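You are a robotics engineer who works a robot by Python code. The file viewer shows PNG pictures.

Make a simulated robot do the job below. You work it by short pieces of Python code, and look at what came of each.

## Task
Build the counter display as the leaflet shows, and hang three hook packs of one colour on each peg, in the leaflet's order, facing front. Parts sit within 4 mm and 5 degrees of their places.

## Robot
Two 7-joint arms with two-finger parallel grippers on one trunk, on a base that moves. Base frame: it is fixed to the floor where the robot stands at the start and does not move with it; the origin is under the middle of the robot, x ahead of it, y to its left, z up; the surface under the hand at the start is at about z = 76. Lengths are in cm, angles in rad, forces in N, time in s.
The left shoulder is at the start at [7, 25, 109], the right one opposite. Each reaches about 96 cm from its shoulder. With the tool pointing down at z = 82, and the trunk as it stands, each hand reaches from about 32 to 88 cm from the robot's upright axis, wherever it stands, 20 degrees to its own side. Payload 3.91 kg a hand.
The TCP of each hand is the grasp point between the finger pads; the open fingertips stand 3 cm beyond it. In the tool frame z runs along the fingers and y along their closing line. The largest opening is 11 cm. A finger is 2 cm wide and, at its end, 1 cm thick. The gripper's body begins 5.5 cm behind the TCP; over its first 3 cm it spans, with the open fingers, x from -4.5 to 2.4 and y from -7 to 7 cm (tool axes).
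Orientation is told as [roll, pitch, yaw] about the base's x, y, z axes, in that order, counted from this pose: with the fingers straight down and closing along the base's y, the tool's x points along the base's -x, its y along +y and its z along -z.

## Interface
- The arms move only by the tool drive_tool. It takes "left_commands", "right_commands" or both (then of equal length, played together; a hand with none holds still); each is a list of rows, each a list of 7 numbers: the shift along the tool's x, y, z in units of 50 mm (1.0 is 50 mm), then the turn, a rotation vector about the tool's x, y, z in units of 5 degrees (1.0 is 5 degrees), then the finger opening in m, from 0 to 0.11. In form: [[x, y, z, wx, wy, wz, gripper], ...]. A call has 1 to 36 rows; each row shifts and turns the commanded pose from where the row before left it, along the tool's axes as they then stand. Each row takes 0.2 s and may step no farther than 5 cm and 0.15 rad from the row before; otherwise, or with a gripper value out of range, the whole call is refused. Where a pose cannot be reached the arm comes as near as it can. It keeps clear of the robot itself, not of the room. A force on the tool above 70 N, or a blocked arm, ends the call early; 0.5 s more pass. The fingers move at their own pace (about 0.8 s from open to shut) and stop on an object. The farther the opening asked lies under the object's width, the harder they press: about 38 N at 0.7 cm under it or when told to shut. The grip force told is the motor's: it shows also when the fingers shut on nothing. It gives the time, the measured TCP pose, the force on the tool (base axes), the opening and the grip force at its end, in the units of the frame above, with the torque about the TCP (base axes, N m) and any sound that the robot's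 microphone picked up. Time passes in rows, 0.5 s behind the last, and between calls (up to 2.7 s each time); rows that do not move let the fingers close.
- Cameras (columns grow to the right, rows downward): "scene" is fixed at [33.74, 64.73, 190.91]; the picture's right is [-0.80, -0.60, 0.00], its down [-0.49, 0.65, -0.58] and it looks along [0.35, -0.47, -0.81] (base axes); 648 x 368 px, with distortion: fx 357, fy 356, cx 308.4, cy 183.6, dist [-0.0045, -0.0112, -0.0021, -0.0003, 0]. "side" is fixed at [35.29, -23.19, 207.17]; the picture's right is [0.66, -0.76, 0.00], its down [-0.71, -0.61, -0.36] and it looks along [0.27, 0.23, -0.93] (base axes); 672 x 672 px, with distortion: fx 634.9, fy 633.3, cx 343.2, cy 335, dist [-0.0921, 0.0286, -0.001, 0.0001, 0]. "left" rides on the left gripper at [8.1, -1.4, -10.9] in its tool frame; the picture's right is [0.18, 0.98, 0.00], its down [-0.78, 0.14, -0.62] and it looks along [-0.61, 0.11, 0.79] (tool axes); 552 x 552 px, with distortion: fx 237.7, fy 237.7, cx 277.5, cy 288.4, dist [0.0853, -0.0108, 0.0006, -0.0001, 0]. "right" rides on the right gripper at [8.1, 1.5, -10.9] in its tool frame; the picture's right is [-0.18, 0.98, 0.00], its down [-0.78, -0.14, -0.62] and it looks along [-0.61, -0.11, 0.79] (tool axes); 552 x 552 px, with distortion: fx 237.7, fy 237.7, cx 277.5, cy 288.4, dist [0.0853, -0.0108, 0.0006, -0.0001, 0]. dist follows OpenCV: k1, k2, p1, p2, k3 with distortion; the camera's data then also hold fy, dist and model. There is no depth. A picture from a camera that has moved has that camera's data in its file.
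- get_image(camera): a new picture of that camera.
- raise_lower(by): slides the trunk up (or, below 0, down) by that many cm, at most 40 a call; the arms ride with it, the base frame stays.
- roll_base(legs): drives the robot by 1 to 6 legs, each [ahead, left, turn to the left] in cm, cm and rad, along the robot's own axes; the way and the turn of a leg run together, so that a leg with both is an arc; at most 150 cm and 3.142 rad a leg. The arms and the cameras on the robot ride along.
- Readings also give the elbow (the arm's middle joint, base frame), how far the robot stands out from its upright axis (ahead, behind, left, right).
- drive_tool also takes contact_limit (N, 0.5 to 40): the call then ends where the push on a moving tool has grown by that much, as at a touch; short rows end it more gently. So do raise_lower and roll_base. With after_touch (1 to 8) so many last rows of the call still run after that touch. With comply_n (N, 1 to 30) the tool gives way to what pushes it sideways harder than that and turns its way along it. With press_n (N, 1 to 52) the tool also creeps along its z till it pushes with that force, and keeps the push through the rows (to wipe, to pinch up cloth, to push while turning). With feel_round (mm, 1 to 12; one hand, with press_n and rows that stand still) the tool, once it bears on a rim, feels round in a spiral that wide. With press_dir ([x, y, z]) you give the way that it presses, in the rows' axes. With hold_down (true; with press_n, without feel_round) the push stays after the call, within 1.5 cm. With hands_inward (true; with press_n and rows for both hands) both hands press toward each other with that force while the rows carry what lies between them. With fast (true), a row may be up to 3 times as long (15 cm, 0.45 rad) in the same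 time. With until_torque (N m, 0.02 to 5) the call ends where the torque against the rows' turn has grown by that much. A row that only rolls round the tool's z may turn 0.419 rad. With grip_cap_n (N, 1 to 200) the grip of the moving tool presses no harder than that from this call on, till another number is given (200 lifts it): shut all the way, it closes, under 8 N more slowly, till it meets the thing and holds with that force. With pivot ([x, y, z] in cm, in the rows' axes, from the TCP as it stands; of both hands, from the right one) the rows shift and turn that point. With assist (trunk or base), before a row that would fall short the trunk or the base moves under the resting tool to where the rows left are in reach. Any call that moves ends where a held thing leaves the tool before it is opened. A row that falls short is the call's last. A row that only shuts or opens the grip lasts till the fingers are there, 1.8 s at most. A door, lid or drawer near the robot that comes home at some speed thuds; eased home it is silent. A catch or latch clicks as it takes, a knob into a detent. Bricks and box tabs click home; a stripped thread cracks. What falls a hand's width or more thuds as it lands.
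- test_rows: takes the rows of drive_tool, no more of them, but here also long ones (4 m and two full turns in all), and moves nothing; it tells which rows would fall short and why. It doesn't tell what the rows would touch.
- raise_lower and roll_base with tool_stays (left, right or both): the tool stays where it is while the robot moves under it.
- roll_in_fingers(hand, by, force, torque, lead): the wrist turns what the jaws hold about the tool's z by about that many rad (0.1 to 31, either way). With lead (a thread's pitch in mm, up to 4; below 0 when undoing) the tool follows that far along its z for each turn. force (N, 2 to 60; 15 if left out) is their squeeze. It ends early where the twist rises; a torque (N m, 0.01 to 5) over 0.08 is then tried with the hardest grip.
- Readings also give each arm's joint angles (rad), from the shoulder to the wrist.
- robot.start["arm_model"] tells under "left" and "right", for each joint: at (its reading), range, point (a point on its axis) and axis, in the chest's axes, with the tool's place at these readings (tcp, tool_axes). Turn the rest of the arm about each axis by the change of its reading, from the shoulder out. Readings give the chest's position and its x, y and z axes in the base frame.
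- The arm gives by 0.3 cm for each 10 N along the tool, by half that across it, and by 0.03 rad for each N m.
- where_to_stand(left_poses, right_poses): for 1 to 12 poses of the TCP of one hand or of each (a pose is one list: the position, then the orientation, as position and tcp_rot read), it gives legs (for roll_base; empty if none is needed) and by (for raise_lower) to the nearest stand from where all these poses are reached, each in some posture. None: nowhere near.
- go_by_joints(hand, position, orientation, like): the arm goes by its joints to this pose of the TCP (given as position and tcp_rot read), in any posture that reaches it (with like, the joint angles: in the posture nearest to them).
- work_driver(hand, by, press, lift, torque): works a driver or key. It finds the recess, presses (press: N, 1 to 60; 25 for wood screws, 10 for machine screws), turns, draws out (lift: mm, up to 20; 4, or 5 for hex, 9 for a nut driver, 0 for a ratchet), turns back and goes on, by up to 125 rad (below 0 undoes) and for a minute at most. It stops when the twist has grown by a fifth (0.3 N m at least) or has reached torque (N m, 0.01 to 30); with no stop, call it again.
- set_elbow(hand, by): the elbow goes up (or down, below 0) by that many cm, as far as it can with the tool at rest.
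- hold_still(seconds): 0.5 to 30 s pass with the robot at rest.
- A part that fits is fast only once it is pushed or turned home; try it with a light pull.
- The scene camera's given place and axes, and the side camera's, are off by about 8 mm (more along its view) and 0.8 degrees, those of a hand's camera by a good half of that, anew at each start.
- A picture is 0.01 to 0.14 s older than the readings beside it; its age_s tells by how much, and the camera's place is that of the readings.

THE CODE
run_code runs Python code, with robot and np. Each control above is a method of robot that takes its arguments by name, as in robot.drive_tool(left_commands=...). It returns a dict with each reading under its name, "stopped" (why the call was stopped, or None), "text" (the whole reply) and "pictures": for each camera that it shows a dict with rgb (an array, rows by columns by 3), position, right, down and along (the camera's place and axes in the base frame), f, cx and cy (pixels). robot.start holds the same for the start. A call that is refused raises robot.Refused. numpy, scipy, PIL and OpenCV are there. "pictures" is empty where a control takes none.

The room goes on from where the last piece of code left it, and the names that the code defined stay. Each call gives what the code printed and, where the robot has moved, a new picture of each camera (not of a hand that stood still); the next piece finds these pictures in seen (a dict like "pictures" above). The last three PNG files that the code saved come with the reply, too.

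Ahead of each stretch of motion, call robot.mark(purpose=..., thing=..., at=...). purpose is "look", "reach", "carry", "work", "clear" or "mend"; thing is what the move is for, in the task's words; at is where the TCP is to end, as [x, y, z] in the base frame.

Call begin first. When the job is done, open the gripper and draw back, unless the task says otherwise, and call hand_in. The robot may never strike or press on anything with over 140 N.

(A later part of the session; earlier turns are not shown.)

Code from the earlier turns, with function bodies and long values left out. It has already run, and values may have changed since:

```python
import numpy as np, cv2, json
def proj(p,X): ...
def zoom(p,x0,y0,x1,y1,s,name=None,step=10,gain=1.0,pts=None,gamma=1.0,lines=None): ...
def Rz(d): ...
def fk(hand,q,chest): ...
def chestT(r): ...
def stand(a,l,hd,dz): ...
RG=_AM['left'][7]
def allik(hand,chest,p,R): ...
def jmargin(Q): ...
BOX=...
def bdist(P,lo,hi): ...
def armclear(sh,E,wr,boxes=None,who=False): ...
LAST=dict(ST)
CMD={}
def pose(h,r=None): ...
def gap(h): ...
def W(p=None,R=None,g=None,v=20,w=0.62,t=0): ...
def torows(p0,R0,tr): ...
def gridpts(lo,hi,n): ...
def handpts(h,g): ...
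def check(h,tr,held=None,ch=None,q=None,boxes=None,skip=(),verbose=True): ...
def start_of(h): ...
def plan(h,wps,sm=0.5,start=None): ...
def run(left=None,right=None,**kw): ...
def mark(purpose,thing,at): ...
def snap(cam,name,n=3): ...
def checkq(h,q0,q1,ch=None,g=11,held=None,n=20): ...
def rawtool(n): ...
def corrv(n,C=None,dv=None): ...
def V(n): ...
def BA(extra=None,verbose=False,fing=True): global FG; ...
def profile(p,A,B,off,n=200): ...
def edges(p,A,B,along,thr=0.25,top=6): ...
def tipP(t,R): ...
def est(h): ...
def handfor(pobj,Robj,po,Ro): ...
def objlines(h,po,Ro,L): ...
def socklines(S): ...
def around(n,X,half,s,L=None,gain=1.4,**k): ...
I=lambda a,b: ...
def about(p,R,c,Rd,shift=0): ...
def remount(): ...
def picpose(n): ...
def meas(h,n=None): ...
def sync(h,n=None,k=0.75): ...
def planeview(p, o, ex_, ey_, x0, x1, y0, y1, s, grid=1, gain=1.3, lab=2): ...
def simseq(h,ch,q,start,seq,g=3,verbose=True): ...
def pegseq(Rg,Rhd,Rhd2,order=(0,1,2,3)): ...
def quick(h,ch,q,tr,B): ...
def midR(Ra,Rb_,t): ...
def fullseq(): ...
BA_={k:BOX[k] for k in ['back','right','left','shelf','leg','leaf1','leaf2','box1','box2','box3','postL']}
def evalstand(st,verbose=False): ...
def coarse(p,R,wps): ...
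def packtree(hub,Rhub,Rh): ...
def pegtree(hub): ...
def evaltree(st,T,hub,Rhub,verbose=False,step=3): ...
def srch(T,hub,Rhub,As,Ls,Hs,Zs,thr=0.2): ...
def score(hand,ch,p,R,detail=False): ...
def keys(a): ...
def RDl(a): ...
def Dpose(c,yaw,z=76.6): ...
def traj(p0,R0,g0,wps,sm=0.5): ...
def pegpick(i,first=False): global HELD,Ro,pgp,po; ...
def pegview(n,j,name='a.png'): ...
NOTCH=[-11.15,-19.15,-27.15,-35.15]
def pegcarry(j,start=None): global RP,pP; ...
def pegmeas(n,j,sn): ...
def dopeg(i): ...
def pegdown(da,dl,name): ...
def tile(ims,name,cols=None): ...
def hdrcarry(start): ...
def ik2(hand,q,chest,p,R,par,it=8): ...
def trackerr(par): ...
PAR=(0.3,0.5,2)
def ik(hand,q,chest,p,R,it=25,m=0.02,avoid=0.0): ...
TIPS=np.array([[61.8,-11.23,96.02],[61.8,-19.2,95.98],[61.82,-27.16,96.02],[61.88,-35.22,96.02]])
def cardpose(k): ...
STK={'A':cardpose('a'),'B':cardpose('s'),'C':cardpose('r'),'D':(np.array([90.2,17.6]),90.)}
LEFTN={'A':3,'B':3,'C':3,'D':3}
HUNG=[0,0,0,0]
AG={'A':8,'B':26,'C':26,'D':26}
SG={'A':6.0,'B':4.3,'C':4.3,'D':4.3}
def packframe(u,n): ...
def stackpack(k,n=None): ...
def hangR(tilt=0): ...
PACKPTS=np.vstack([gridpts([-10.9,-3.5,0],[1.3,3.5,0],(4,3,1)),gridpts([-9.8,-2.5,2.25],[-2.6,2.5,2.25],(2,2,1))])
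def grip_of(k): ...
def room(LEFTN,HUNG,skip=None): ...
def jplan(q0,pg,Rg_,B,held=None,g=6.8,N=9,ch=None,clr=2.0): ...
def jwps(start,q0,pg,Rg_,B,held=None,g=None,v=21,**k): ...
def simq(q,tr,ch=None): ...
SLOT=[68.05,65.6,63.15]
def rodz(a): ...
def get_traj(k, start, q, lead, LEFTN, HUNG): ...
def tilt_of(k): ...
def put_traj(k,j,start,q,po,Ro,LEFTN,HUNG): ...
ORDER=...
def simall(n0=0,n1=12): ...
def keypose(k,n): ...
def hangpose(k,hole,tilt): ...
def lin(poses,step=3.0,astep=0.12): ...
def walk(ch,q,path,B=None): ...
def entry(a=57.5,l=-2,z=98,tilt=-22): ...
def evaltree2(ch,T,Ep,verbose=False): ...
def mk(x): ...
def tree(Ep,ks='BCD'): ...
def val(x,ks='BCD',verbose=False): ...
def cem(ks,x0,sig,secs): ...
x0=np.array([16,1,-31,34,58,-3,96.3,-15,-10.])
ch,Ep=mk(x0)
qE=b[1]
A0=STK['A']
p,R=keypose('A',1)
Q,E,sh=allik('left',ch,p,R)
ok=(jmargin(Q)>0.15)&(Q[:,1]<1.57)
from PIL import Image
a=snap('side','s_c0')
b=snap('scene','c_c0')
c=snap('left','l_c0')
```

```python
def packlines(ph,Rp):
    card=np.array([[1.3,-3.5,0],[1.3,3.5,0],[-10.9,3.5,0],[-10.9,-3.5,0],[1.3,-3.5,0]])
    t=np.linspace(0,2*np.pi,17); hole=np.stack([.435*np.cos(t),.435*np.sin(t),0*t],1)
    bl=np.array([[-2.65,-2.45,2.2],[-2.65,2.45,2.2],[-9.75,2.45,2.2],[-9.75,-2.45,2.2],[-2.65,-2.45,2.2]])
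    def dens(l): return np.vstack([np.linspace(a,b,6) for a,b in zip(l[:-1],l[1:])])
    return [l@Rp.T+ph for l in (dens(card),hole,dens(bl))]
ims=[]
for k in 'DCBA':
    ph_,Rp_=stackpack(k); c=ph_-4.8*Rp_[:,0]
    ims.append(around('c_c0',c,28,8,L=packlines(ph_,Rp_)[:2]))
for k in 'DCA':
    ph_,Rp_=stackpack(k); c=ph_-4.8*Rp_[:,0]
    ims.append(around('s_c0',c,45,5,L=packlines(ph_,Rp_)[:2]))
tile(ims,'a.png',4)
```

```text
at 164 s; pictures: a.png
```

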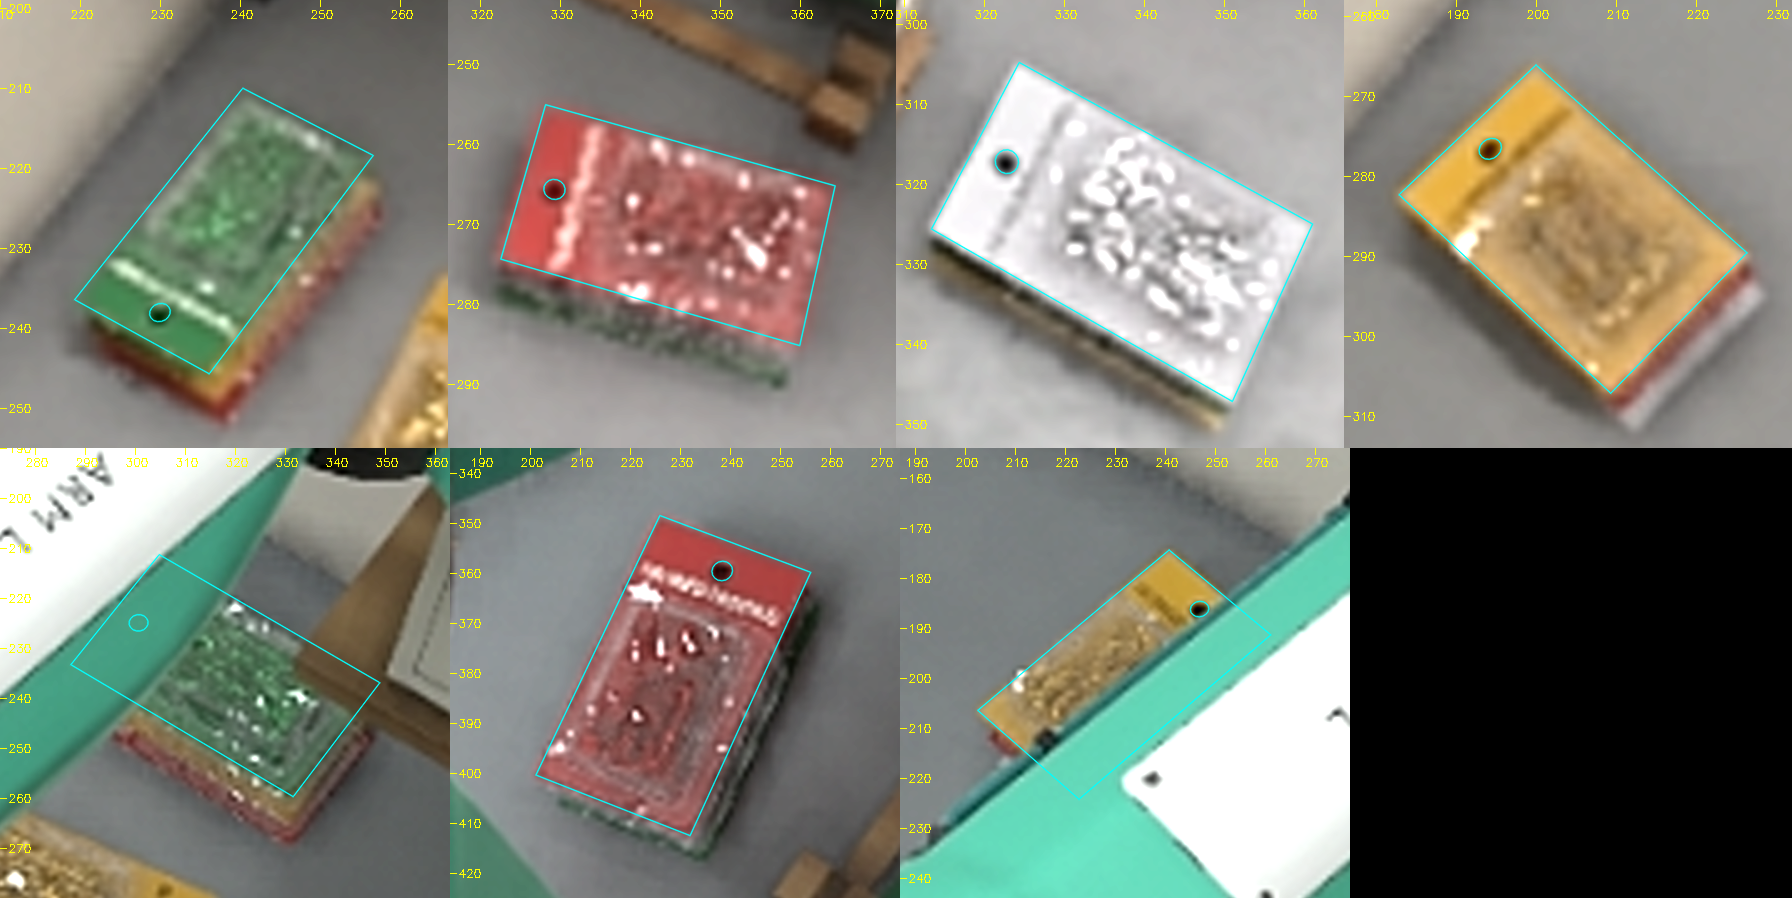

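```python
AG['A']=30; SG['A']=4.3
GO=6.6
PACKD=np.vstack([gridpts([-10.9,-3.5,0],[1.3,3.5,0],(9,7,1)),gridpts([-9.75,-2.45,2.2],[-2.65,2.45,2.2],(5,4,1))])
def heldpts(G): return PACKD@G[1].T+G[0]
G0=grip_of('B')
def hp(hole,tilt,yaw=0,G=None): return handfor(hole,Rz(yaw)@hangR(tilt),*(G or G0))
EPX=dict(h=[58,-3,96.5],t=-15,y=-10)
def Epose(G=None): return hp(EPX['h'],EPX['t'],EPX['y'],G)
def prehang(j,G=None): return hp(np.array(TIPS[j])+[-1.7,0,0.55],-10,0,G)
def carry_wps(k,pg,Rg,j,G=None):
    w=[W(pg+[0,0,3],Rg,v=10),W(pg+[0,0,9],Rg,v=20)]
    w+=[W(*Epose(G),v=24,w=0.68)]
    w+=[W(*hp(np.array(TIPS[j])+[-3.2,0.5,0.6],-10,0,G),v=22),W(*prehang(j,G),v=6)]
    return w
def reach_wps(k,pg,Rg,j,p0,R0):
    back=hp([58.6,NOTCH[j],96.3],0)
    w=[W(*back,v=14),W(*Epose(),v=24),W(pg+[0,0,9],Rg,v=24,w=0.68),W(pg+[0,0,3],Rg,v=16),W(pg,Rg,v=7)]
    return w
def simseq(st,q0,STKA=(np.array([85,39.9]),75),verbose=True,upto=12):
    global STK
    old=STK['A']; STK['A']=STKA; ch=stand(*st); q=np.array(q0); Ln=dict(A=3,B=3,C=3,D=3); H=[0]*4; prev=None
    try:
        for i,(k,j,*_) in enumerate(ORDER[:upto]):
            pg,Rg=keypose(k,Ln[k])
            if prev is not None:
                tr=traj(*prev[:2],GO,reach_wps(k,pg,Rg,prev[2],*prev[:2])); print(i,k,'reach',end=' '); q=check('left',tr,None,ch,q,room(Ln,H,k),skip=('hung%d'%prev[2],'peg%d'%prev[2],'table'))
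            tr=traj(pg,Rg,4.9,carry_wps(k,pg,Rg,j)); print(i,k,'carry',end=' '); q=check('left',tr,heldpts(G0),ch,q,room(Ln,H,k),skip=('stack'+k,'table'))
            fin=hp([SLOT[H[j]],NOTCH[j],95.4],6); tr=traj(*prehang(j),4.9,[W(*fin,v=3)]); q=simq(q,tr,ch)
            Ln[k]-=1; H[j]+=1; prev=(*fin,j)
    finally: STK['A']=old
print(ORDER)
BOX['rhand']=([22,-38,88],[35,-22,118])
st=(16,1,-31,34); ch=stand(*st)
checkq('right',LAST['right_joint angles'],LAST['right_joint angles'],ch,n=2)
q0=np.array([.15,.65,-1.28,2.14,-.46,-1.64,-1.48]); q0=ik('left',q0,ch,*Epose())[0]
pg,Rg=keypose('D',3); qD=check('left',traj(*Epose(),GO,[W(pg+[0,0,9],Rg),W(pg,Rg)]),None,ch,q0,room(LEFTN,HUNG,'D'))
simseq(st,qD)
```

```text
[('D', 3, 'green'), ('C', 2, 'red'), ('B', 1, 'silver'), ('A', 0, 'gold'), ('B', 3, 'green'), ('A', 2, 'red'), ('C', 1, 'silver'), ('D', 0, 'gold'), ('C', 3, 'green'), ('D', 2, 'red'), ('A', 1, 'silver'), ('B', 0, 'gold')]
['body/rhand -6.5@0', 'arm/rhand -6.2@0', 'fing/rhand -2.7@0', 'cam/rhand 0.2@0', 'fing/box1 8.6@0'] [[30.0, -30.0, 97.0]]
left rows 22 ikerr 0.01 jm 0.35 q [ 0.31  0.81 -0.45  0.92  1.56 -1.05 -1.52] elbow [ 58.  38. 117.] | near: ['fing/stackD 0.3@21']
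0 D carry left rows 30 ikerr 0.01 jm 0.23 q [ 0.5  -0.17 -1.22  1.2  -0.45 -1.67 -1.45] elbow [ 47.   1. 109.] | near: ['arm/rhand 1.2@25', 'held/peg3 1.5@29', 'held/box5 1.8@24', 'held/box4 2.5@20']
1 C reach left rows 27 ikerr 0.00 jm 0.22 q [ 0.11  1.03 -1.    1.8   1.3  -1.1  -1.87] elbow [ 55.  46. 121.] | near: ['arm/rhand -0.1@5', 'fing/stackC 0.3@26', 'fing/postR 1.1@0', 'fing/xbar 2.5@0', 'fing/peg2 2.9@0', 'body/peg2 3.0@0']
1 C carry left rows 23 ikerr 0.01 jm 0.21 q [ 0.43  0.02 -1.26  1.49 -0.45 -1.76 -1.46] elbow [ 49.   9. 107.] | near: ['held/box4 0.3@11', 'arm/rhand 1.2@19', 'held/peg2 1.5@22', 'held/box5 1.6@12', 'held/box3 1.9@10']
2 B reach left rows 25 ikerr 0.02 jm 0.17 q [ 0.01  1.31 -1.22  1.85  1.34 -0.83 -2.18] elbow [ 55.  51. 131.] | near: ['arm/rhand 0.0@4', 'fing/hung3 0.1@0', 'fing/stackB 0.3@24', 'fing/xbar 2.5@0', 'fing/peg1 2.9@0', 'fing/peg3 2.9@0', 'body/peg1 3.0@0']
2 B carry left rows 21 ikerr 0.02 jm 0.17 q [ 0.33  0.2  -1.24  1.72 -0.49 -1.78 -1.48] elbow [ 49.  17. 106.] | near: ['held/box4 0.3@12', 'held/peg1 1.5@20', 'held/box5 1.7@12', 'held/box3 2.1@12', 'arm/rhand 2.6@18']
3 A reach left rows 28 ikerr 0.02 jm 0.23 q [ 0.34  1.01 -0.77  0.52  2.09 -1.24 -2.28] elbow [ 59.  43. 122.] | near: ['fing/hung2 0.1@0', 'fing/stackA 0.3@27', 'arm/rhand 2.0@4', 'fing/xbar 2.5@0', 'fing/peg0 2.9@0', 'fing/peg2 2.9@0', 'body/peg0 3.0@0']
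3 A carry left rows 23 ikerr 0.01 jm 0.22 q [ 0.24  0.37 -1.23  1.9  -0.52 -1.78 -1.46] elbow [ 49.  25. 106.] | near: ['held/peg0 1.5@22', 'held/box5 1.8@17', 'held/box4 2.6@18']
4 B reach left rows 23 ikerr 0.02 jm 0.20 q [-0.05  1.25 -1.15  1.79  1.33 -0.85 -2.21] elbow [ 54.  51. 129.] | near: ['fing/hung1 0.1@1', 'fing/stackB 0.3@22', 'fing/postL 1.0@0', 'fing/xbar 2.5@0', 'fing/peg1 2.9@0', 'body/peg1 3.0@0']
4 B carry left rows 24 ikerr 0.01 jm 0.20 q [ 0.48 -0.18 -1.19  1.2  -0.48 -1.66 -1.47] elbow [ 46.   2. 109.] | near: ['held/box4 0.8@12', 'arm/rhand 1.2@19', 'held/box5 1.4@12', 'held/peg3 1.5@23', 'held/box3 2.5@12']
5 A reach left rows 30 ikerr 0.02 jm 0.21 q [ 0.44  0.91 -0.86  0.3   2.12 -1.27 -2.39] elbow [ 61.  39. 120.] | near: ['arm/rhand -0.1@4', 'fing/hung2 0.2@0', 'fing/stackA 0.3@29']
5 A carry left rows 27 ikerr 0.02 jm 0.21 q [ 0.43  0.02 -1.26  1.49 -0.45 -1.76 -1.46] elbow [ 49.   9. 107.] | near: ['arm/rhand 1.2@23', 'held/peg2 1.5@26', 'held/box5 1.7@17', 'held/box4 2.5@18']
6 C reach left rows 25 ikerr 0.00 jm 0.22 q [ 0.09  0.98 -0.98  1.73  1.29 -1.1  -1.91] elbow [ 54.  45. 120.] | near: ['arm/rhand -0.1@4', 'fing/hung3 0.1@0', 'fing/hung1 0.2@0', 'fing/stackC 0.3@24']
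6 C carry left rows 21 ikerr 0.01 jm 0.20 q [ 0.34  0.2  -1.25  1.72 -0.48 -1.79 -1.47] elbow [ 49.  17. 106.] | near: ['held/box4 -0.1@11', 'held/box5 1.2@11', 'held/peg1 1.5@20', 'held/box3 1.9@10', 'arm/rhand 2.6@18']
7 D reach left rows 28 ikerr 0.00 jm 0.22 q [ 0.34  0.77 -0.47  0.82  1.57 -1.03 -1.59] elbow [ 59.  36. 116.] | near: ['fing/hung2 0.1@0', 'fing/hung0 0.2@0', 'fing/stackD 0.3@27', 'arm/rhand 1.9@3']
7 D carry left rows 24 ikerr 0.01 jm 0.21 q [ 0.25  0.38 -1.25  1.9  -0.5  -1.79 -1.45] elbow [ 50.  25. 107.] | near: ['held/peg0 1.5@23', 'held/box5 1.7@18', 'held/box4 2.6@19']
8 C reach left rows 22 ikerr 0.00 jm 0.23 q [ 0.05  0.92 -0.94  1.66  1.26 -1.11 -1.96] elbow [ 53.  44. 118.] | near: ['fing/hung1 0.1@0', 'cam/div 2.2@21', 'body/div 2.7@21', 'fing/div 2.9@21']
8 C carry left rows 25 ikerr 0.01 jm 0.22 q [ 0.49 -0.18 -1.21  1.2  -0.46 -1.67 -1.46] elbow [ 46.   1. 109.] | near: ['held/box4 -0.2@11', 'held/box5 0.5@11', 'arm/rhand 1.2@20', 'held/peg3 1.5@24', 'held/box3 1.8@11', 'cam/div 2.4@0', 'body/div 2.8@0']
9 D reach left rows 31 ikerr 0.00 jm 0.21 q [ 0.4   0.74 -0.56  0.7   1.65 -0.99 -1.68] elbow [ 59.  35. 116.] | near: ['arm/rhand -0.2@3', 'fing/hung2 0.1@0', 'fing/spare 2.9@30']
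9 D carry left rows 28 ikerr 0.01 jm 0.21 q [ 0.44  0.03 -1.27  1.49 -0.44 -1.76 -1.45] elbow [ 49.   9. 107.] | near: ['held/hung3 1.0@27', 'arm/rhand 1.2@24', 'held/peg2 1.5@27', 'fing/hung3 1.6@27', 'held/box5 1.6@18', 'held/box4 2.5@20', 'held/hung2 2.9@27']
10 A reach left rows 28 ikerr 2.86 jm 0.01 q [ 0.32  0.88 -0.4   0.4   1.72 -1.31 -2.33] elbow [ 59.  40. 119.] | near: ['arm/rhand -0.1@3', 'fing/hung3 0.0@0', 'fing/hung1 0.1@0']
10 A carry left rows 25 ikerr 80.50 jm 0.01 q [ 0.69 -0.39 -2.56  0.04  2.41 -1.35 -1.53] elbow [ 45.  -6. 114.] | near: ['arm/box1 -6.7@19', 'arm/box2 -6.3@16', 'arm/box3 -5.6@21', 'arm/box5 -5.2@15', 'arm/xbar -4.9@14', 'held/hung2 1.0@24', 'held/peg1 1.5@24']
11 B reach left rows 22 ikerr 69.24 jm 0.01 q [ 0.33 -0.39 -2.56  0.04  1.87 -1.37 -1.98] elbow [ 35.  -0. 108.] | near: ['arm/box1 -6.9@4', 'arm/box2 -5.9@2', 'arm/box3 -5.7@11', 'fing/hung2 0.0@0', 'fing/hung0 0.1@0', 'cam/div 1.4@21']
11 B carry left rows 19 ikerr 69.07 jm 0.01 q [ 0.49 -0.39 -2.56  0.04  0.52 -1.3  -0.76] elbow [ 40.  -3. 110.] | near: ['arm/box1 -6.6@3', 'arm/box2 -6.0@10', 'arm/box3 -5.6@9', 'held/box4 0.2@12', 'held/hung1 1.0@18', 'held/box5 1.0@12', 'held/peg0 1.5@18']
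at 164 s; pictures: none, as the robot has not moved
```

```python
def rgeom(ch,q=None):
    q=np.array(LAST['right_joint angles'] if q is None else q); p,R,pts,_=fk('right',q,ch)
    HP=np.vstack(list(handpts('right',gap('right')).values()))@R.T+p
    return p,R,pts,HP
for st in [(16,1,-31,34),(16,1,-31,32)]:
    ch=stand(*st); p,R,pts,HP=rgeom(ch); print(p,R[:,2],R[:,0],'elbow',pts[3],'wrist',pts[5],HP.min(0),HP.max(0))
    q=ik('left',q0,ch,*Epose())[0]
    for j in (3,2):
        tr=traj(*Epose(),5,[W(*hp([58.6,NOTCH[j],96.3],0))]); qq=simq(q,tr,ch); pl,Rl,pp,_=fk('left',qq,ch)
        seg=np.linspace(pp[3],pp[5],20); seg2=np.linspace(pp[5],pl-8*Rl[:,2],10)
        rs=np.vstack([np.linspace(pts[3],pts[5],20),np.linspace(pts[5],p-10*R[:,2],10)])
        print(j,qq,'wrist',pp[5],'elbow',pp[3],'axis-to-handpts',np.linalg.norm(np.vstack([seg,seg2])[:,None]-HP[None],axis=2).min().round(1),'axis-axis',np.linalg.norm(np.vstack([seg,seg2])[:,None]-rs[None],axis=2).min().round(1))
print(gap('right'))
```

```text
[ 29.87 -29.88  97.21] [ 0.14  0.01 -0.99] [-0.99  0.07 -0.13] elbow [ -8.77 -29.68 107.52] wrist [ 27.29 -30.15 116.03] [ 17.53 -37.02  93.95] [ 33.69 -22.81 113.58]
3 [ 0.47 -0.21 -1.27  1.11 -0.64 -1.67 -1.38] wrist [ 38.82 -35.13 102.92] elbow [ 44.71   0.97 108.83] axis-to-handpts 5.8 axis-axis 11.6
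2 [ 0.37 -0.01 -1.28  1.41 -0.67 -1.74 -1.43] wrist [ 38.82 -27.14 102.92] elbow [ 46.26   9.02 106.16] axis-to-handpts 5.2 axis-axis 11.5
[ 29.87 -29.88  95.21] [ 0.14  0.01 -0.99] [-0.99  0.07 -0.13] elbow [ -8.77 -29.68 105.52] wrist [ 27.29 -30.15 114.03] [ 17.53 -37.02  91.95] [ 33.69 -22.81 111.58]
3 [ 0.47 -0.2  -1.26  1.17 -0.65 -1.71 -1.43] wrist [ 38.82 -35.13 102.92] elbow [ 44.98   1.2  106.79] axis-to-handpts 6.0 axis-axis 11.2
2 [ 0.37 -0.01 -1.27  1.46 -0.69 -1.77 -1.47] wrist [ 38.82 -27.14 102.92] elbow [ 46.3    9.13 104.14] axis-to-handpts 5.3 axis-axis 10.9
11.01
at 164 s; pictures: none, as the robot has not moved
```

```python
st=(16,1,-31,32); ch=stand(*st); ch0=chestT(LAST)
def tonew(p,R,cha,chb):
    M=chb[1]@cha[1].T; return chb[0]+M@(p-cha[0]),M@R
pr,Rr=pose('right'); prn,Rrn=tonew(pr,Rr,ch0,ch); print(prn)
tgt=tonew(np.array([21,-32,88.]),Rrn,ch,ch0); print(tgt[0])
trR=plan('right',[W(tgt[0],Rr,v=10)]); qr=check('right',trR,skip=('rhand',))
p,R,pts,HP=rgeom(ch,qr); print(p,pts[3],HP.min(0),HP.max(0))
RH=(HP.min(0).round(),HP.max(0).round()+[0,0,8])
old=BOX['rhand']; BOX['rhand']=RH; BA_['rhand']=RH
EPX=dict(h=[60,-1,98.8],t=-15,y=-10)
def carry_wps(k,pg,Rg,j,G=None):
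    w=[W(pg+[0,0,3],Rg,v=10),W(pg+[0,0,10],Rg,v=20)]
    w+=[W(*Epose(G),v=24,w=0.68)]
    w+=[W(*hp(np.array(TIPS[j])+[-3.0,0.5,0.8],-10,0,G),v=22),W(*prehang(j,G),v=6)]
    return w
def reach_wps(k,pg,Rg,j,p0,R0):
    back=hp([58.8,NOTCH[j],96.8],0)
    w=[W(*back,v=14),W(*Epose(),v=24),W(pg+[0,0,10],Rg,v=24,w=0.68),W(pg+[0,0,3],Rg,v=16),W(pg,Rg,v=7)]
    return w
# header release -> D
p0,R0=CMD['left']
tr1=plan('left',[W(g=3.5,t=0.5),W(p0-5*R0[:,2],g=3.5,v=10),W([61,-19,112],R0,g=GO,v=18)])
q1=check('left',tr1,skip=('sign','rhand'))
pa,Ra=tonew(*tr1[-1][:2],ch0,ch); print('after roll',pa,Ra[:,2],Ra[:,0])
pg,Rg=keypose('D',3)
tr2=traj(pa,Ra,GO,[W([72,13,102],midR(Ra,Rg,0.5),v=24),W(pg+[0,0,10],Rg,v=24),W(pg+[0,0,3],Rg,v=16),W(pg,Rg,v=7)])
qD=check('left',tr2,None,ch,q1,room(LEFTN,HUNG,'D'))
simseq(st,qD,(np.array([82,38.]),80))
```

```text
[ 30.05 -29.91  95.  ]
[  9.86 -38.17  88.05]
right rows 9 ikerr 0.00 jm 0.17 q [-0.66  0.51 -0.24  2.26  0.25 -1.35  0.02] elbow [-26. -24. 112.] | near: []
[ 21. -32.  88.] [-18.12 -30.   112.  ] [  8.7  -39.14  84.75] [ 24.85 -24.93 104.37]
left rows 11 ikerr 0.00 jm 0.27 q [ 1.43  0.89 -1.76  2.13  1.57 -1.74  0.58] elbow [ 79.   4. 137.] | near: []
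after roll [ 63.     2.85 112.04] [-0.13  0.4  -0.91] [-0.3   0.86  0.42]
left rows 16 ikerr 0.02 jm 0.28 q [ 0.83  1.04 -1.61  0.99  2.4  -0.7  -1.67] elbow [ 66.  39. 126.] | near: ['fing/stackD 0.3@15']
0 D carry left rows 31 ikerr 0.01 jm 0.13 q [ 1.03 -0.16 -1.91  1.26  0.39 -1.73 -0.93] elbow [ 59.  -5. 120.] | near: ['held/peg3 1.5@30', 'held/peg0 2.2@22', 'held/box5 2.4@27', 'held/peg1 2.5@24', 'held/peg2 2.6@26', 'fing/peg0 2.9@23']
1 C reach left rows 28 ikerr 0.01 jm 0.09 q [ 1.11  1.02 -2.29  1.85  1.64 -0.59 -1.78] elbow [ 68.  38. 130.] | near: ['fing/stackC 0.3@27', 'fing/postR 1.1@0', 'fing/peg0 2.4@8', 'fing/xbar 2.5@0', 'fing/peg2 2.9@0', 'body/peg2 3.0@0']
1 C carry left rows 23 ikerr 0.01 jm 0.13 q [ 1.09 -0.02 -2.02  1.54  0.45 -1.8  -0.76] elbow [ 63.  -1. 122.] | near: ['held/peg2 1.5@22', 'held/box5 2.4@19', 'held/peg0 2.4@16', 'held/peg1 2.6@18', 'held/box4 2.8@11']
2 B reach left rows 26 ikerr 0.01 jm 0.08 q [ 0.95  1.31 -2.31  1.91  1.45 -0.6  -2.1 ] elbow [ 62.  47. 133.] | near: ['fing/hung3 0.1@0', 'fing/stackB 0.3@25', 'fing/xbar 2.5@0', 'fing/peg1 2.9@0', 'fing/peg3 2.9@0', 'fing/peg0 3.0@6', 'body/peg1 3.0@0']
2 B carry left rows 21 ikerr 0.02 jm 0.06 q [ 0.95  0.19 -1.92  1.77  0.22 -1.91 -0.84] elbow [ 65.   8. 118.] | near: ['held/peg1 1.5@20', 'held/box5 2.4@18', 'held/peg0 2.5@16']
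3 A reach left rows 29 ikerr 0.02 jm 0.01 q [ 0.6   1.25 -1.61  0.92  2.73 -0.9  -2.27] elbow [ 61.  47. 129.] | near: ['fing/hung2 0.1@0', 'fing/stackA 0.3@28', 'fing/xbar 2.5@0', 'fing/peg0 2.9@0', 'fing/peg2 2.9@0', 'body/peg0 3.0@0', 'body/peg2 3.0@0']
3 A carry left rows 24 ikerr 0.01 jm 0.05 q [ 0.59  0.43 -1.6   1.95 -0.2  -1.94 -1.16] elbow [ 60.  21. 110.] | near: ['held/peg0 1.5@23', 'held/box5 2.4@21']
4 B reach left rows 23 ikerr 0.02 jm 0.11 q [ 0.08  1.31 -1.3   1.85  1.35 -0.81 -2.18] elbow [ 55.  51. 129.] | near: ['fing/hung1 0.1@0', 'fing/stackB 0.3@22', 'fing/postL 1.0@0', 'fing/xbar 2.5@0', 'fing/peg1 2.9@0', 'body/peg1 3.0@0']
4 B carry left rows 25 ikerr 0.02 jm 0.11 q [ 0.53 -0.16 -1.24  1.26 -0.41 -1.72 -1.46] elbow [ 48.   1. 108.] | near: ['held/peg3 1.5@24', 'held/peg0 2.2@17', 'held/box5 2.4@21', 'held/peg1 2.5@18', 'held/peg2 2.6@20', 'fing/peg0 2.8@17']
5 A reach left rows 32 ikerr 0.02 jm 0.18 q [ 0.17  1.13 -0.82  0.83  2.26 -1.02 -2.13] elbow [ 57.  47. 123.] | near: ['fing/hung2 0.2@0', 'fing/stackA 0.3@31', 'fing/peg0 2.6@7', 'fing/peg1 2.9@6']
5 A carry left rows 28 ikerr 0.01 jm 0.18 q [ 0.4   0.01 -1.21  1.54 -0.49 -1.78 -1.53] elbow [ 48.   9. 105.] | near: ['held/peg2 1.5@27', 'held/peg0 2.4@21', 'held/box5 2.4@24', 'held/peg1 2.6@23']
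6 C reach left rows 26 ikerr 0.00 jm 0.18 q [-0.03  0.96 -0.79  1.79  1.24 -1.2  -1.91] elbow [ 52.  46. 117.] | near: ['fing/hung3 0.1@0', 'fing/hung1 0.2@0', 'fing/stackC 0.3@25', 'fing/peg0 2.7@6']
6 C carry left rows 22 ikerr 0.01 jm 0.18 q [ 0.28  0.17 -1.16  1.77 -0.56 -1.79 -1.57] elbow [ 47.  17. 103.] | near: ['held/peg1 1.5@21', 'held/box4 2.1@11', 'held/box5 2.4@19', 'held/peg0 2.5@17']
7 D reach left rows 29 ikerr 0.00 jm 0.23 q [ 0.28  0.73 -0.26  0.91  1.4  -1.13 -1.54] elbow [ 57.  36. 113.] | near: ['fing/hung2 0.1@0', 'fing/hung0 0.2@0', 'fing/stackD 0.3@28', 'fing/peg0 3.0@4']
7 D carry left rows 25 ikerr 0.01 jm 0.21 q [ 0.18  0.35 -1.15  1.95 -0.57 -1.78 -1.56] elbow [ 47.  25. 104.] | near: ['held/peg0 1.5@24', 'held/box5 2.4@22']
8 C reach left rows 22 ikerr 0.01 jm 0.20 q [-0.08  0.89 -0.73  1.72  1.19 -1.23 -1.97] elbow [ 50.  45. 115.] | near: ['fing/hung1 0.1@0', 'cam/div 2.2@21', 'body/div 2.7@21', 'fing/div 2.9@21']
8 C carry left rows 25 ikerr 0.01 jm 0.20 q [ 0.45 -0.19 -1.13  1.26 -0.54 -1.68 -1.55] elbow [ 45.   2. 107.] | near: ['held/peg3 1.5@24', 'held/box4 1.8@11', 'held/peg0 2.1@17', 'cam/div 2.4@0', 'held/box5 2.4@21', 'held/peg1 2.5@18', 'held/peg2 2.6@20']
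9 D reach left rows 32 ikerr 0.00 jm 0.22 q [ 0.33  0.73 -0.37  0.81  1.49 -1.07 -1.61] elbow [ 58.  35. 113.] | near: ['fing/hung2 0.1@0', 'fing/peg1 2.8@5', 'fing/peg0 2.8@7', 'fing/spare 2.9@31']
9 D carry left rows 29 ikerr 0.01 jm 0.20 q [ 0.37  0.   -1.17  1.54 -0.53 -1.76 -1.56] elbow [ 47.   9. 104.] | near: ['held/hung3 1.0@28', 'held/peg2 1.5@28', 'fing/hung3 1.6@28', 'held/peg0 2.4@22', 'held/box5 2.4@25', 'held/peg1 2.6@24', 'held/hung2 2.9@28']
10 A reach left rows 29 ikerr 0.01 jm 0.21 q [ 0.14  1.02 -0.62  0.72  2.08 -1.09 -2.14] elbow [ 56.  45. 120.] | near: ['fing/hung3 0.0@0', 'fing/hung1 0.1@0', 'fing/peg0 2.6@5']
10 A carry left rows 26 ikerr 0.01 jm 0.20 q [ 0.27  0.17 -1.15  1.77 -0.56 -1.78 -1.58] elbow [ 47.  17. 103.] | near: ['held/hung2 1.0@25', 'held/peg1 1.5@25', 'fing/hung2 1.6@25', 'held/box5 2.4@23', 'held/peg0 2.5@21', 'held/hung1 3.0@25']
11 B reach left rows 23 ikerr 0.02 jm 0.13 q [-0.19  1.22 -0.97  1.78  1.3  -0.9  -2.24] elbow [ 52.  52. 126.] | near: ['fing/hung2 0.0@0', 'fing/hung0 0.1@0', 'cam/div 1.4@22']
11 B carry left rows 20 ikerr 0.02 jm 0.13 q [ 0.15  0.34 -1.12  1.95 -0.6  -1.76 -1.59] elbow [ 46.  25. 103.] | near: ['held/hung1 1.0@19', 'held/peg0 1.5@19', 'fing/hung1 1.6@19', 'cam/div 1.6@0', 'held/box5 2.4@17', 'held/hung0 3.0@19']
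at 164 s; pictures: none, as the robot has not moved
```

```python
p0,R0=CMD['left']
tr1=plan('left',[W(g=3.5,t=0.5),W(p0-4.5*R0[:,2],g=3.5,v=10),W([62,-11,112],R0,g=GO,v=20)])
q1=check('left',tr1,skip=('sign','rhand'))
pa,Ra=tonew(*tr1[-1][:2],ch0,ch); print('after roll',pa)
pg,Rg=keypose('D',3); ppre=pg+[0,0,7]
Q,E,sh=allik('left',ch,ppre,Rg); like=np.array([.3,.9,-.55,1.1,1.6,-1.05,-1.5]); i=np.linalg.norm(Q-like,axis=1).argmin(); qpre=Q[i]; print(qpre,E[i])
B0=dict(BOX); BOX.update(room(LEFTN,HUNG)); checkq('left',q1,qpre,ch,g=GO); BOX.clear(); BOX.update(B0)
for t in np.linspace(0,1,4):
    s=np.array([16,-5.4,-50,32])*(1-t)+np.array(st)*t; checkq('left',q1,q1,stand(*s),g=GO,n=2)
r=robot.test_rows(left_commands=torows(*start_of('left'),tr1),right_commands=torows(*start_of('right'),trR+[trR[-1]]*(len(tr1)-len(trR)))); print(r['text'][:600])
print(ch0, LAST.get('robot x'), [k for k in LAST if not k.startswith(('left','right'))])
for x in tr1: print(x[0],x[2])
```

```text
left rows 12 ikerr 0.00 jm 0.22 q [ 1.42  1.1  -1.8   2.3   1.49 -1.73  0.53] elbow [ 79.  13. 138.] | near: []
after roll [ 61.33  10.74 112.03]
[ 0.29  1.01 -0.52  1.21  1.65 -1.05 -1.32] [ 58.58  43.5  120.38]
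['body/leaf1 -1.4@10', 'body/shelf -1.0@10', 'fing/shelf -0.7@9', 'body/leaf2 0.3@9', 'arm/leaf2 0.6@9'] [[61.0, 11.0, 112.0], [66.0, 6.0, 109.0], [73.0, 3.0, 105.0], [80.0, 5.0, 101.0], [87.0, 11.0, 96.0]]
['fing/sign 5.3@0', 'arm/leaf3 8.9@0', 'fing/peg0 10.8@0', 'body/sign 11.1@0', 'fing/xbar 12.0@0'] [[62.0, -11.0, 112.0]]
['fing/sign 10.3@0', 'body/sign 11.2@0', 'fing/xbar 11.9@0', 'fing/shelf 12.1@0', 'fing/postL 12.2@0'] [[62.0, -4.0, 112.0]]
['fing/shelf 12.4@0', 'body/leaf1 12.9@0', 'body/shelf 13.2@0', 'fing/leaf1 13.3@0', 'fing/xbar 14.6@0'] [[62.0, 4.0, 112.0]]
['body/shelf 13.8@0', 'fing/shelf 14.2@0', 'body/leaf1 14.4@0', 'fing/leaf1 15.5@0', 'body/leaf2 15.7@0'] [[61.0, 11.0, 112.0]]
every row is in reach
(array([ 16.05,  -5.44, 141.14]), array([[ 0.64,  0.77,  0.  ],
       [-0.77,  0.64, -0.  ],
       [-0.  , -0.  ,  1.  ]])) None ['stopped', 'text', 't', 'trunk travel left (down, up)', 'robot x, y, heading', 'stands out', 'chest position', 'chest axes', 'pictures', 'arm_model', 'stopped in row 17 (left hand)', 'stopped in row 14 (left hand)', 'stopped in row 6 (left hand)', 'stopped in row 10 (left hand)', 'stopped in row 7 (left hand)', 'stopped in row 11 (left hand)']
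[ 70.3  -23.95 105.49] 3.5
[ 70.3  -23.95 105.49] 3.5
[ 70.3  -23.95 105.5 ] 3.5
[ 70.3  -24.17 105.97] 3.5
[ 70.29 -24.85 107.43] 3.5
[ 70.08 -25.19 109.02] 3.5
[ 68.86 -23.29 109.96] 6.6
[ 67.05 -20.05 110.52] 6.6
[ 65.21 -16.76 111.06] 6.6
[ 63.4  -13.51 111.59] 6.6
[ 62.2  -11.36 111.94] 6.6
[ 62. -11. 112.] 6.6
at 164 s; pictures: scene, side
```

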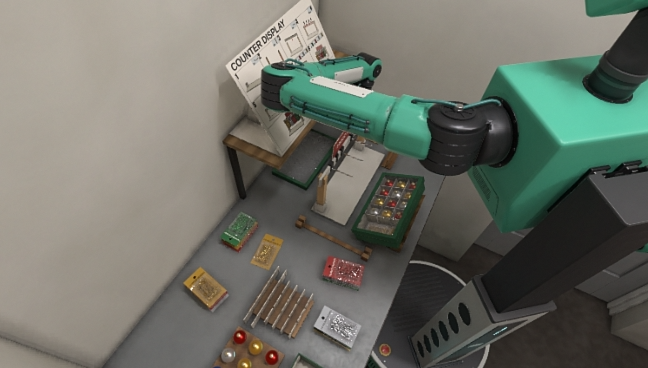

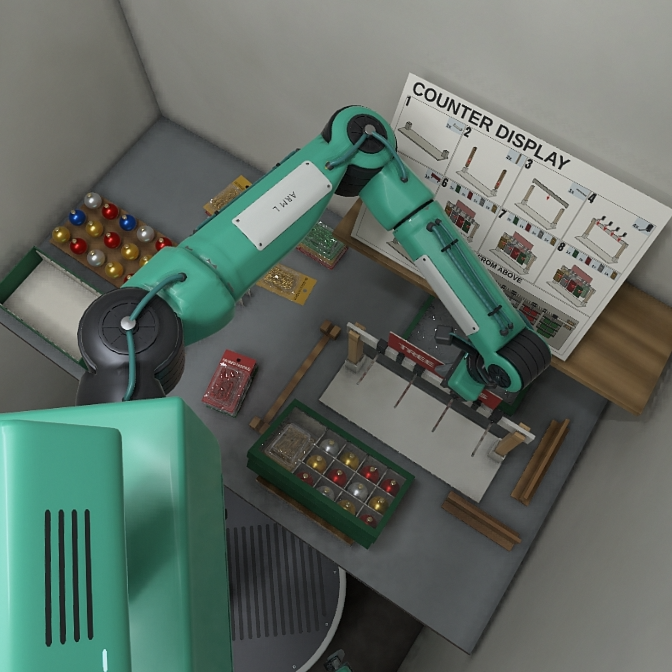

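```python
def clq(q0_,q1_,ch,B,g=GO,n=16):
    m=99; P=[]; HP=np.vstack(list(handpts('left',g).values()))
    for t in np.linspace(0,1,n):
        q=q0_*(1-t)+q1_*t; p,R,pts,_=fk('left',q,ch); P.append(p)
        m=min(m,armclear(pts[1],pts[3],pts[5],B)[0],min(bdist(HP@R.T+p,*b).min() for b in B.values()))
    P=np.array(P); return m,np.linalg.norm(np.diff(P,axis=0),axis=1).sum()
B=room(LEFTN,HUNG); res=[]
for endp in ([62,-11,112],[63,-5,112],[64,0,112],[60,-2,111]):
  for turn in (0,0.5,1):
    Rg0=tonew(pg,Rg,ch,ch0)[1]
    t1=plan('left',[W(g=3.5,t=0.5),W(p0-4.5*R0[:,2],g=3.5,v=10),W(endp,midR(R0,Rg0,turn),g=GO,v=20)])
    qa=simq(LAST['left_joint angles'],t1,ch0)
    for mid in ([90.2,21,91],[86,24,95],[82,24,98],[78,22,100]):
        Q,E,sh=allik('left',ch,np.array(mid,float),Rg); 
        for q1t in (0.3,0.45):
            i=np.argmin(np.abs(Q[:,0]-q1t)+5*(Q[:,5]>0)+5*(Q[:,1]>1.5)+5*(Q[:,2]>0.5)+5*(Q[:,1]<0.5)); m,L=clq(qa,Q[i],ch,B)
            res.append((round(m,1),round(L),endp,turn,mid,round(float(jmargin(qa)),2),Q[i].round(2).tolist()))
res=[r for r in res if r[0]>3]
for r in sorted(res,key=lambda r:-r[4][0]*100-r[0])[:24]: print(r)
```

```text
(np.float64(4.3), 39, [62, -11, 112], 1, [90.2, 21, 91], 0.05, [0.47, 1.13, -0.9, 1.19, 1.91, -0.9, -1.39])
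(np.float64(4.3), 39, [63, -5, 112], 0.5, [90.2, 21, 91], 0.02, [0.47, 1.13, -0.9, 1.19, 1.91, -0.9, -1.39])
(np.float64(4.3), 39, [63, -5, 112], 1, [90.2, 21, 91], 0.05, [0.47, 1.13, -0.9, 1.19, 1.91, -0.9, -1.39])
(np.float64(4.3), 40, [64, 0, 112], 0, [90.2, 21, 91], 0.08, [0.47, 1.13, -0.9, 1.19, 1.91, -0.9, -1.39])
(np.float64(4.3), 39, [64, 0, 112], 0.5, [90.2, 21, 91], 0.01, [0.47, 1.13, -0.9, 1.19, 1.91, -0.9, -1.39])
(np.float64(4.3), 41, [64, 0, 112], 1, [90.2, 21, 91], 0.08, [0.47, 1.13, -0.9, 1.19, 1.91, -0.9, -1.39])
(np.float64(4.3), 40, [60, -2, 111], 0.5, [90.2, 21, 91], 0.01, [0.47, 1.13, -0.9, 1.19, 1.91, -0.9, -1.39])
(np.float64(4.3), 42, [60, -2, 111], 1, [90.2, 21, 91], 0.01, [0.47, 1.13, -0.9, 1.19, 1.91, -0.9, -1.39])
(np.float64(4.0), 43, [63, -5, 112], 0.5, [90.2, 21, 91], 0.02, [0.27, 1.02, -0.51, 1.19, 1.67, -1.05, -1.35])
(np.float64(4.0), 43, [64, 0, 112], 0.5, [90.2, 21, 91], 0.01, [0.27, 1.02, -0.51, 1.19, 1.67, -1.05, -1.35])
(np.float64(4.0), 44, [60, -2, 111], 0.5, [90.2, 21, 91], 0.01, [0.27, 1.02, -0.51, 1.19, 1.67, -1.05, -1.35])
(np.float64(3.8), 43, [63, -5, 112], 1, [90.2, 21, 91], 0.05, [0.27, 1.02, -0.51, 1.19, 1.67, -1.05, -1.35])
(np.float64(3.8), 46, [60, -2, 111], 1, [90.2, 21, 91], 0.01, [0.27, 1.02, -0.51, 1.19, 1.67, -1.05, -1.35])
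(np.float64(3.5), 45, [64, 0, 112], 1, [90.2, 21, 91], 0.08, [0.27, 1.02, -0.51, 1.19, 1.67, -1.05, -1.35])
(np.float64(8.5), 33, [63, -5, 112], 1, [86, 24, 95], 0.05, [0.23, 1.29, -0.72, 1.42, 1.93, -0.86, -1.34])
(np.float64(8.5), 32, [63, -5, 112], 1, [86, 24, 95], 0.05, [0.39, 1.33, -0.94, 1.42, 2.02, -0.81, -1.37])
(np.float64(8.5), 33, [64, 0, 112], 0.5, [86, 24, 95], 0.01, [0.23, 1.29, -0.72, 1.42, 1.93, -0.86, -1.34])
(np.float64(8.5), 32, [64, 0, 112], 0.5, [86, 24, 95], 0.01, [0.39, 1.33, -0.94, 1.42, 2.02, -0.81, -1.37])
(np.float64(8.5), 34, [64, 0, 112], 1, [86, 24, 95], 0.08, [0.23, 1.29, -0.72, 1.42, 1.93, -0.86, -1.34])
(np.float64(8.5), 33, [64, 0, 112], 1, [86, 24, 95], 0.08, [0.39, 1.33, -0.94, 1.42, 2.02, -0.81, -1.37])
(np.float64(8.5), 34, [60, -2, 111], 0.5, [86, 24, 95], 0.01, [0.23, 1.29, -0.72, 1.42, 1.93, -0.86, -1.34])
(np.float64(8.5), 33, [60, -2, 111], 0.5, [86, 24, 95], 0.01, [0.39, 1.33, -0.94, 1.42, 2.02, -0.81, -1.37])
(np.float64(8.5), 35, [60, -2, 111], 1, [86, 24, 95], 0.01, [0.23, 1.29, -0.72, 1.42, 1.93, -0.86, -1.34])
(np.float64(8.5), 35, [60, -2, 111], 1, [86, 24, 95], 0.01, [0.39, 1.33, -0.94, 1.42, 2.02, -0.81, -1.37])
at 164 s; pictures: none, as the robot has not moved
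```

```python
res=[]
for endp in ([62,-11,112],[64,-8,110],[66,-4,110],[68,-2,110]):
  for turn in (0,0.3):
    t1=plan('left',[W(g=3.5,t=0.5),W(p0-4.5*R0[:,2],g=3.5,v=10),W([65,-20,111],g=3.5,v=20),W(endp,midR(R0,Rg0,turn),g=GO,v=20)])
    qa=simq(LAST['left_joint angles'],t1,ch0)
    for mid in ([90.2,21,91],[88,24,93],[86,25,94],[82,25,97],[78,24,100]):
        Q,E,sh=allik('left',ch,np.array(mid,float),Rg); 
        for q1t in (0.4,0.55):
            i=np.argmin(np.abs(Q[:,0]-q1t)+5*(Q[:,5]>0)+5*(Q[:,1]>1.5)+5*(Q[:,2]>0.5)+5*(Q[:,1]<0.5)); m,L=clq(qa,Q[i],ch,B)
            res.append((round(float(m),1),round(L),endp,turn,mid,round(float(jmargin(qa)),2),Q[i].round(2).tolist()))
res=[r for r in res if r[0]>4 and r[5]>0.1]
for r in sorted(res,key=lambda r:-r[4][0]*100-r[0])[:30]: print(r)
```

```text
(4.3, 37, [66, -4, 110], 0.3, [90.2, 21, 91], 0.12, [0.39, 1.1, -0.75, 1.19, 1.83, -0.95, -1.37])
(4.3, 35, [66, -4, 110], 0.3, [90.2, 21, 91], 0.12, [0.56, 1.16, -1.06, 1.19, 1.99, -0.85, -1.42])
(4.3, 36, [68, -2, 110], 0, [90.2, 21, 91], 0.22, [0.39, 1.1, -0.75, 1.19, 1.83, -0.95, -1.37])
(4.3, 35, [68, -2, 110], 0, [90.2, 21, 91], 0.22, [0.56, 1.16, -1.06, 1.19, 1.99, -0.85, -1.42])
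(4.3, 35, [68, -2, 110], 0.3, [90.2, 21, 91], 0.15, [0.39, 1.1, -0.75, 1.19, 1.83, -0.95, -1.37])
(4.3, 34, [68, -2, 110], 0.3, [90.2, 21, 91], 0.15, [0.56, 1.16, -1.06, 1.19, 1.99, -0.85, -1.42])
(6.5, 33, [66, -4, 110], 0.3, [88, 24, 93], 0.12, [0.4, 1.25, -0.9, 1.3, 1.99, -0.86, -1.41])
(6.5, 32, [66, -4, 110], 0.3, [88, 24, 93], 0.12, [0.54, 1.27, -1.1, 1.3, 2.08, -0.81, -1.44])
(6.5, 32, [68, -2, 110], 0, [88, 24, 93], 0.22, [0.4, 1.25, -0.9, 1.3, 1.99, -0.86, -1.41])
(6.5, 32, [68, -2, 110], 0, [88, 24, 93], 0.22, [0.54, 1.27, -1.1, 1.3, 2.08, -0.81, -1.44])
(6.5, 31, [68, -2, 110], 0.3, [88, 24, 93], 0.15, [0.4, 1.25, -0.9, 1.3, 1.99, -0.86, -1.41])
(6.5, 31, [68, -2, 110], 0.3, [88, 24, 93], 0.15, [0.54, 1.27, -1.1, 1.3, 2.08, -0.81, -1.44])
(5.9, 34, [66, -4, 110], 0, [88, 24, 93], 0.2, [0.54, 1.27, -1.1, 1.3, 2.08, -0.81, -1.44])
(5.1, 34, [66, -4, 110], 0, [88, 24, 93], 0.2, [0.4, 1.25, -0.9, 1.3, 1.99, -0.86, -1.41])
(4.5, 34, [64, -8, 110], 0.3, [88, 24, 93], 0.13, [0.54, 1.27, -1.1, 1.3, 2.08, -0.81, -1.44])
(8.1, 30, [66, -4, 110], 0.3, [86, 25, 94], 0.12, [0.38, 1.32, -0.95, 1.39, 2.05, -0.8, -1.41])
(8.1, 30, [66, -4, 110], 0.3, [86, 25, 94], 0.12, [0.59, 1.35, -1.22, 1.39, 2.14, -0.75, -1.46])
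(8.1, 30, [68, -2, 110], 0, [86, 25, 94], 0.22, [0.38, 1.32, -0.95, 1.39, 2.05, -0.8, -1.41])
(8.1, 30, [68, -2, 110], 0, [86, 25, 94], 0.22, [0.59, 1.35, -1.22, 1.39, 2.14, -0.75, -1.46])
(8.1, 29, [68, -2, 110], 0.3, [86, 25, 94], 0.15, [0.38, 1.32, -0.95, 1.39, 2.05, -0.8, -1.41])
(8.1, 28, [68, -2, 110], 0.3, [86, 25, 94], 0.15, [0.59, 1.35, -1.22, 1.39, 2.14, -0.75, -1.46])
(7.2, 32, [66, -4, 110], 0, [86, 25, 94], 0.2, [0.59, 1.35, -1.22, 1.39, 2.14, -0.75, -1.46])
(6.5, 32, [66, -4, 110], 0, [86, 25, 94], 0.2, [0.38, 1.32, -0.95, 1.39, 2.05, -0.8, -1.41])
(6.1, 32, [64, -8, 110], 0.3, [86, 25, 94], 0.13, [0.59, 1.35, -1.22, 1.39, 2.14, -0.75, -1.46])
(5.3, 33, [64, -8, 110], 0.3, [86, 25, 94], 0.13, [0.38, 1.32, -0.95, 1.39, 2.05, -0.8, -1.41])
(4.2, 34, [64, -8, 110], 0, [86, 25, 94], 0.22, [0.59, 1.35, -1.22, 1.39, 2.14, -0.75, -1.46])
(11.1, 24, [68, -2, 110], 0.3, [82, 25, 97], 0.15, [0.57, 1.47, -1.24, 1.58, 2.13, -0.68, -1.38])
(11.1, 24, [68, -2, 110], 0.3, [82, 25, 97], 0.15, [0.57, 1.47, -1.24, 1.58, 2.13, -0.68, -1.38])
(10.5, 25, [66, -4, 110], 0.3, [82, 25, 97], 0.12, [0.57, 1.47, -1.24, 1.58, 2.13, -0.68, -1.38])
(10.5, 25, [66, -4, 110], 0.3, [82, 25, 97], 0.12, [0.57, 1.47, -1.24, 1.58, 2.13, -0.68, -1.38])
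at 164 s; pictures: none, as the robot has not moved
```

```python
BOX['rhand']=([-2,-46,84],[14,-30,112])
tr1=plan('left',[W(g=3.5,t=0.6),W(p0-4.8*R0[:,2],g=3.5,v=10),W([67.5,-20,111.2],g=3.5,v=20),W([68,-2,110.3],R0,g=GO,v=22)])
q1=check('left',tr1,skip=('sign',))
trR=plan('right',[W(t=0.8),W(tgt[0],Rr,v=8)]); print(len(tr1),len(trR))
mark('clear','header sign',[68,-2,110.3])
r=run(left=tr1,right=trR)
```

```text
left rows 14 ikerr 0.00 jm 0.21 q [ 1.41  1.41 -1.85  2.3   1.35 -1.69  0.24] elbow [ 75.  24. 139.] | near: []
14 14
left p [ 67.91  -2.03 110.36] z [ 0.    0.42 -0.91] x [-0.    0.91  0.42] gap 6.61 gf 0.1 F [ 0.25  0.37 -0.7 ] Tq [ 0.01 -0.    0.  ] 
   q [ 1.39  1.42 -1.82  2.31  1.35 -1.7   0.24] elbow [ 74.31  25.05 139.01] chest z 141.11 | off cmd [-0.09 -0.03  0.06] [-0.04  0.02 -0.06] deg
right p [  9.93 -38.26  88.06] z [ 0.13 -0.03 -0.99] x [-0.91  0.39 -0.13] gap 11.01 gf 0.0 F [0.29 0.67 0.2 ] Tq [-0.02  0.    0.  ] 
   q [-0.66  0.51 -0.24  2.26  0.26 -1.35  0.02] elbow [-26.55 -23.42 112.05] chest z 141.11 | off cmd [ 0.07 -0.09  0.01] [-0.  0.  0.] deg
t 167.4 stopped: None ["left joints allow a turn about the tool's z of: [3.142, -2.618]", "right joints allow a turn about the tool's z of: [1.571, -4.538]"]
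at 167 s; pictures: scene, right, left, side
```

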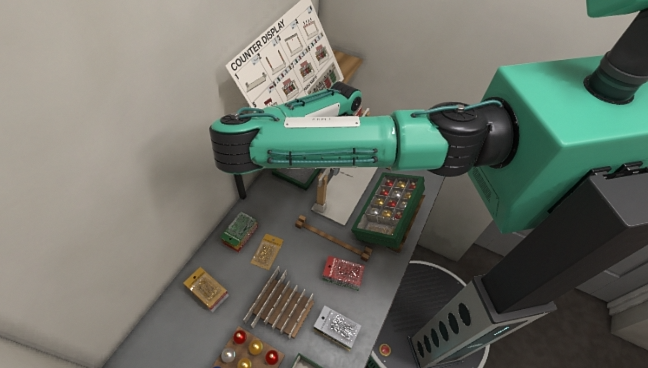

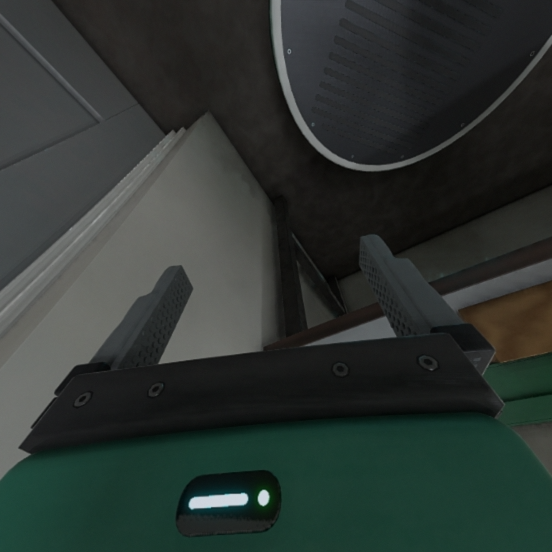

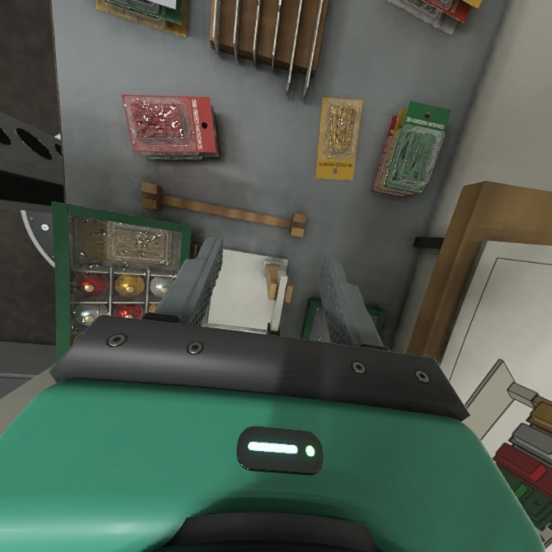

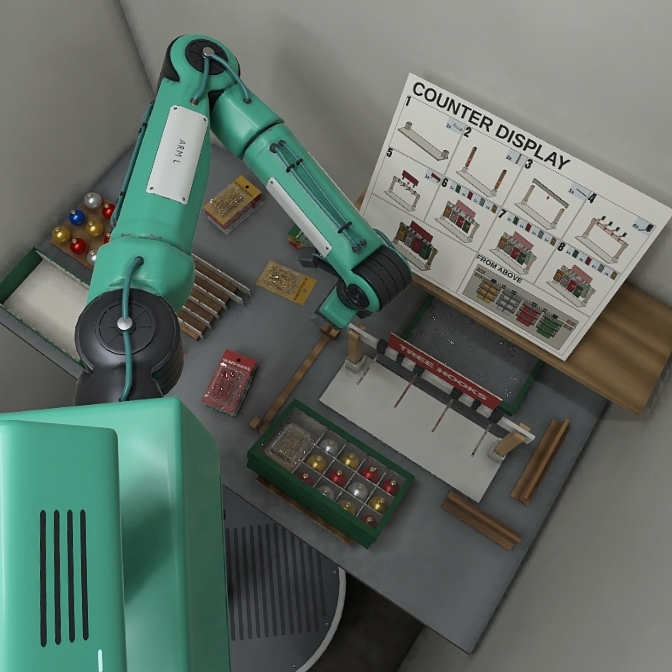

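```python
s=snap('side','s_d0',4); l=snap('left','l_d0')
def rodline(j):
    t=np.array(TIPS[j]); return np.array([t,[62.6,(t[1]*7+NOTCH[j])/8,95.6],[69.6,NOTCH[j],95.4]])
sign=np.array([[70.3,-34.15,105.3],[70.3,-12.15,105.3],[70.3,-12.15,99.3],[70.3,-34.15,99.3],[70.3,-34.15,105.3]])
a=around('s_d0',[68,-23,95],(115,90),8,L=None,pts=proj(s,np.array(TIPS)))
Image.fromarray(a).save('a.png')
Image.fromarray(zoom(s,360,140,672,370,6,step=0,gain=1.15)).save('b.png')
```

```text
at 167 s; pictures: a.png, b.png
```

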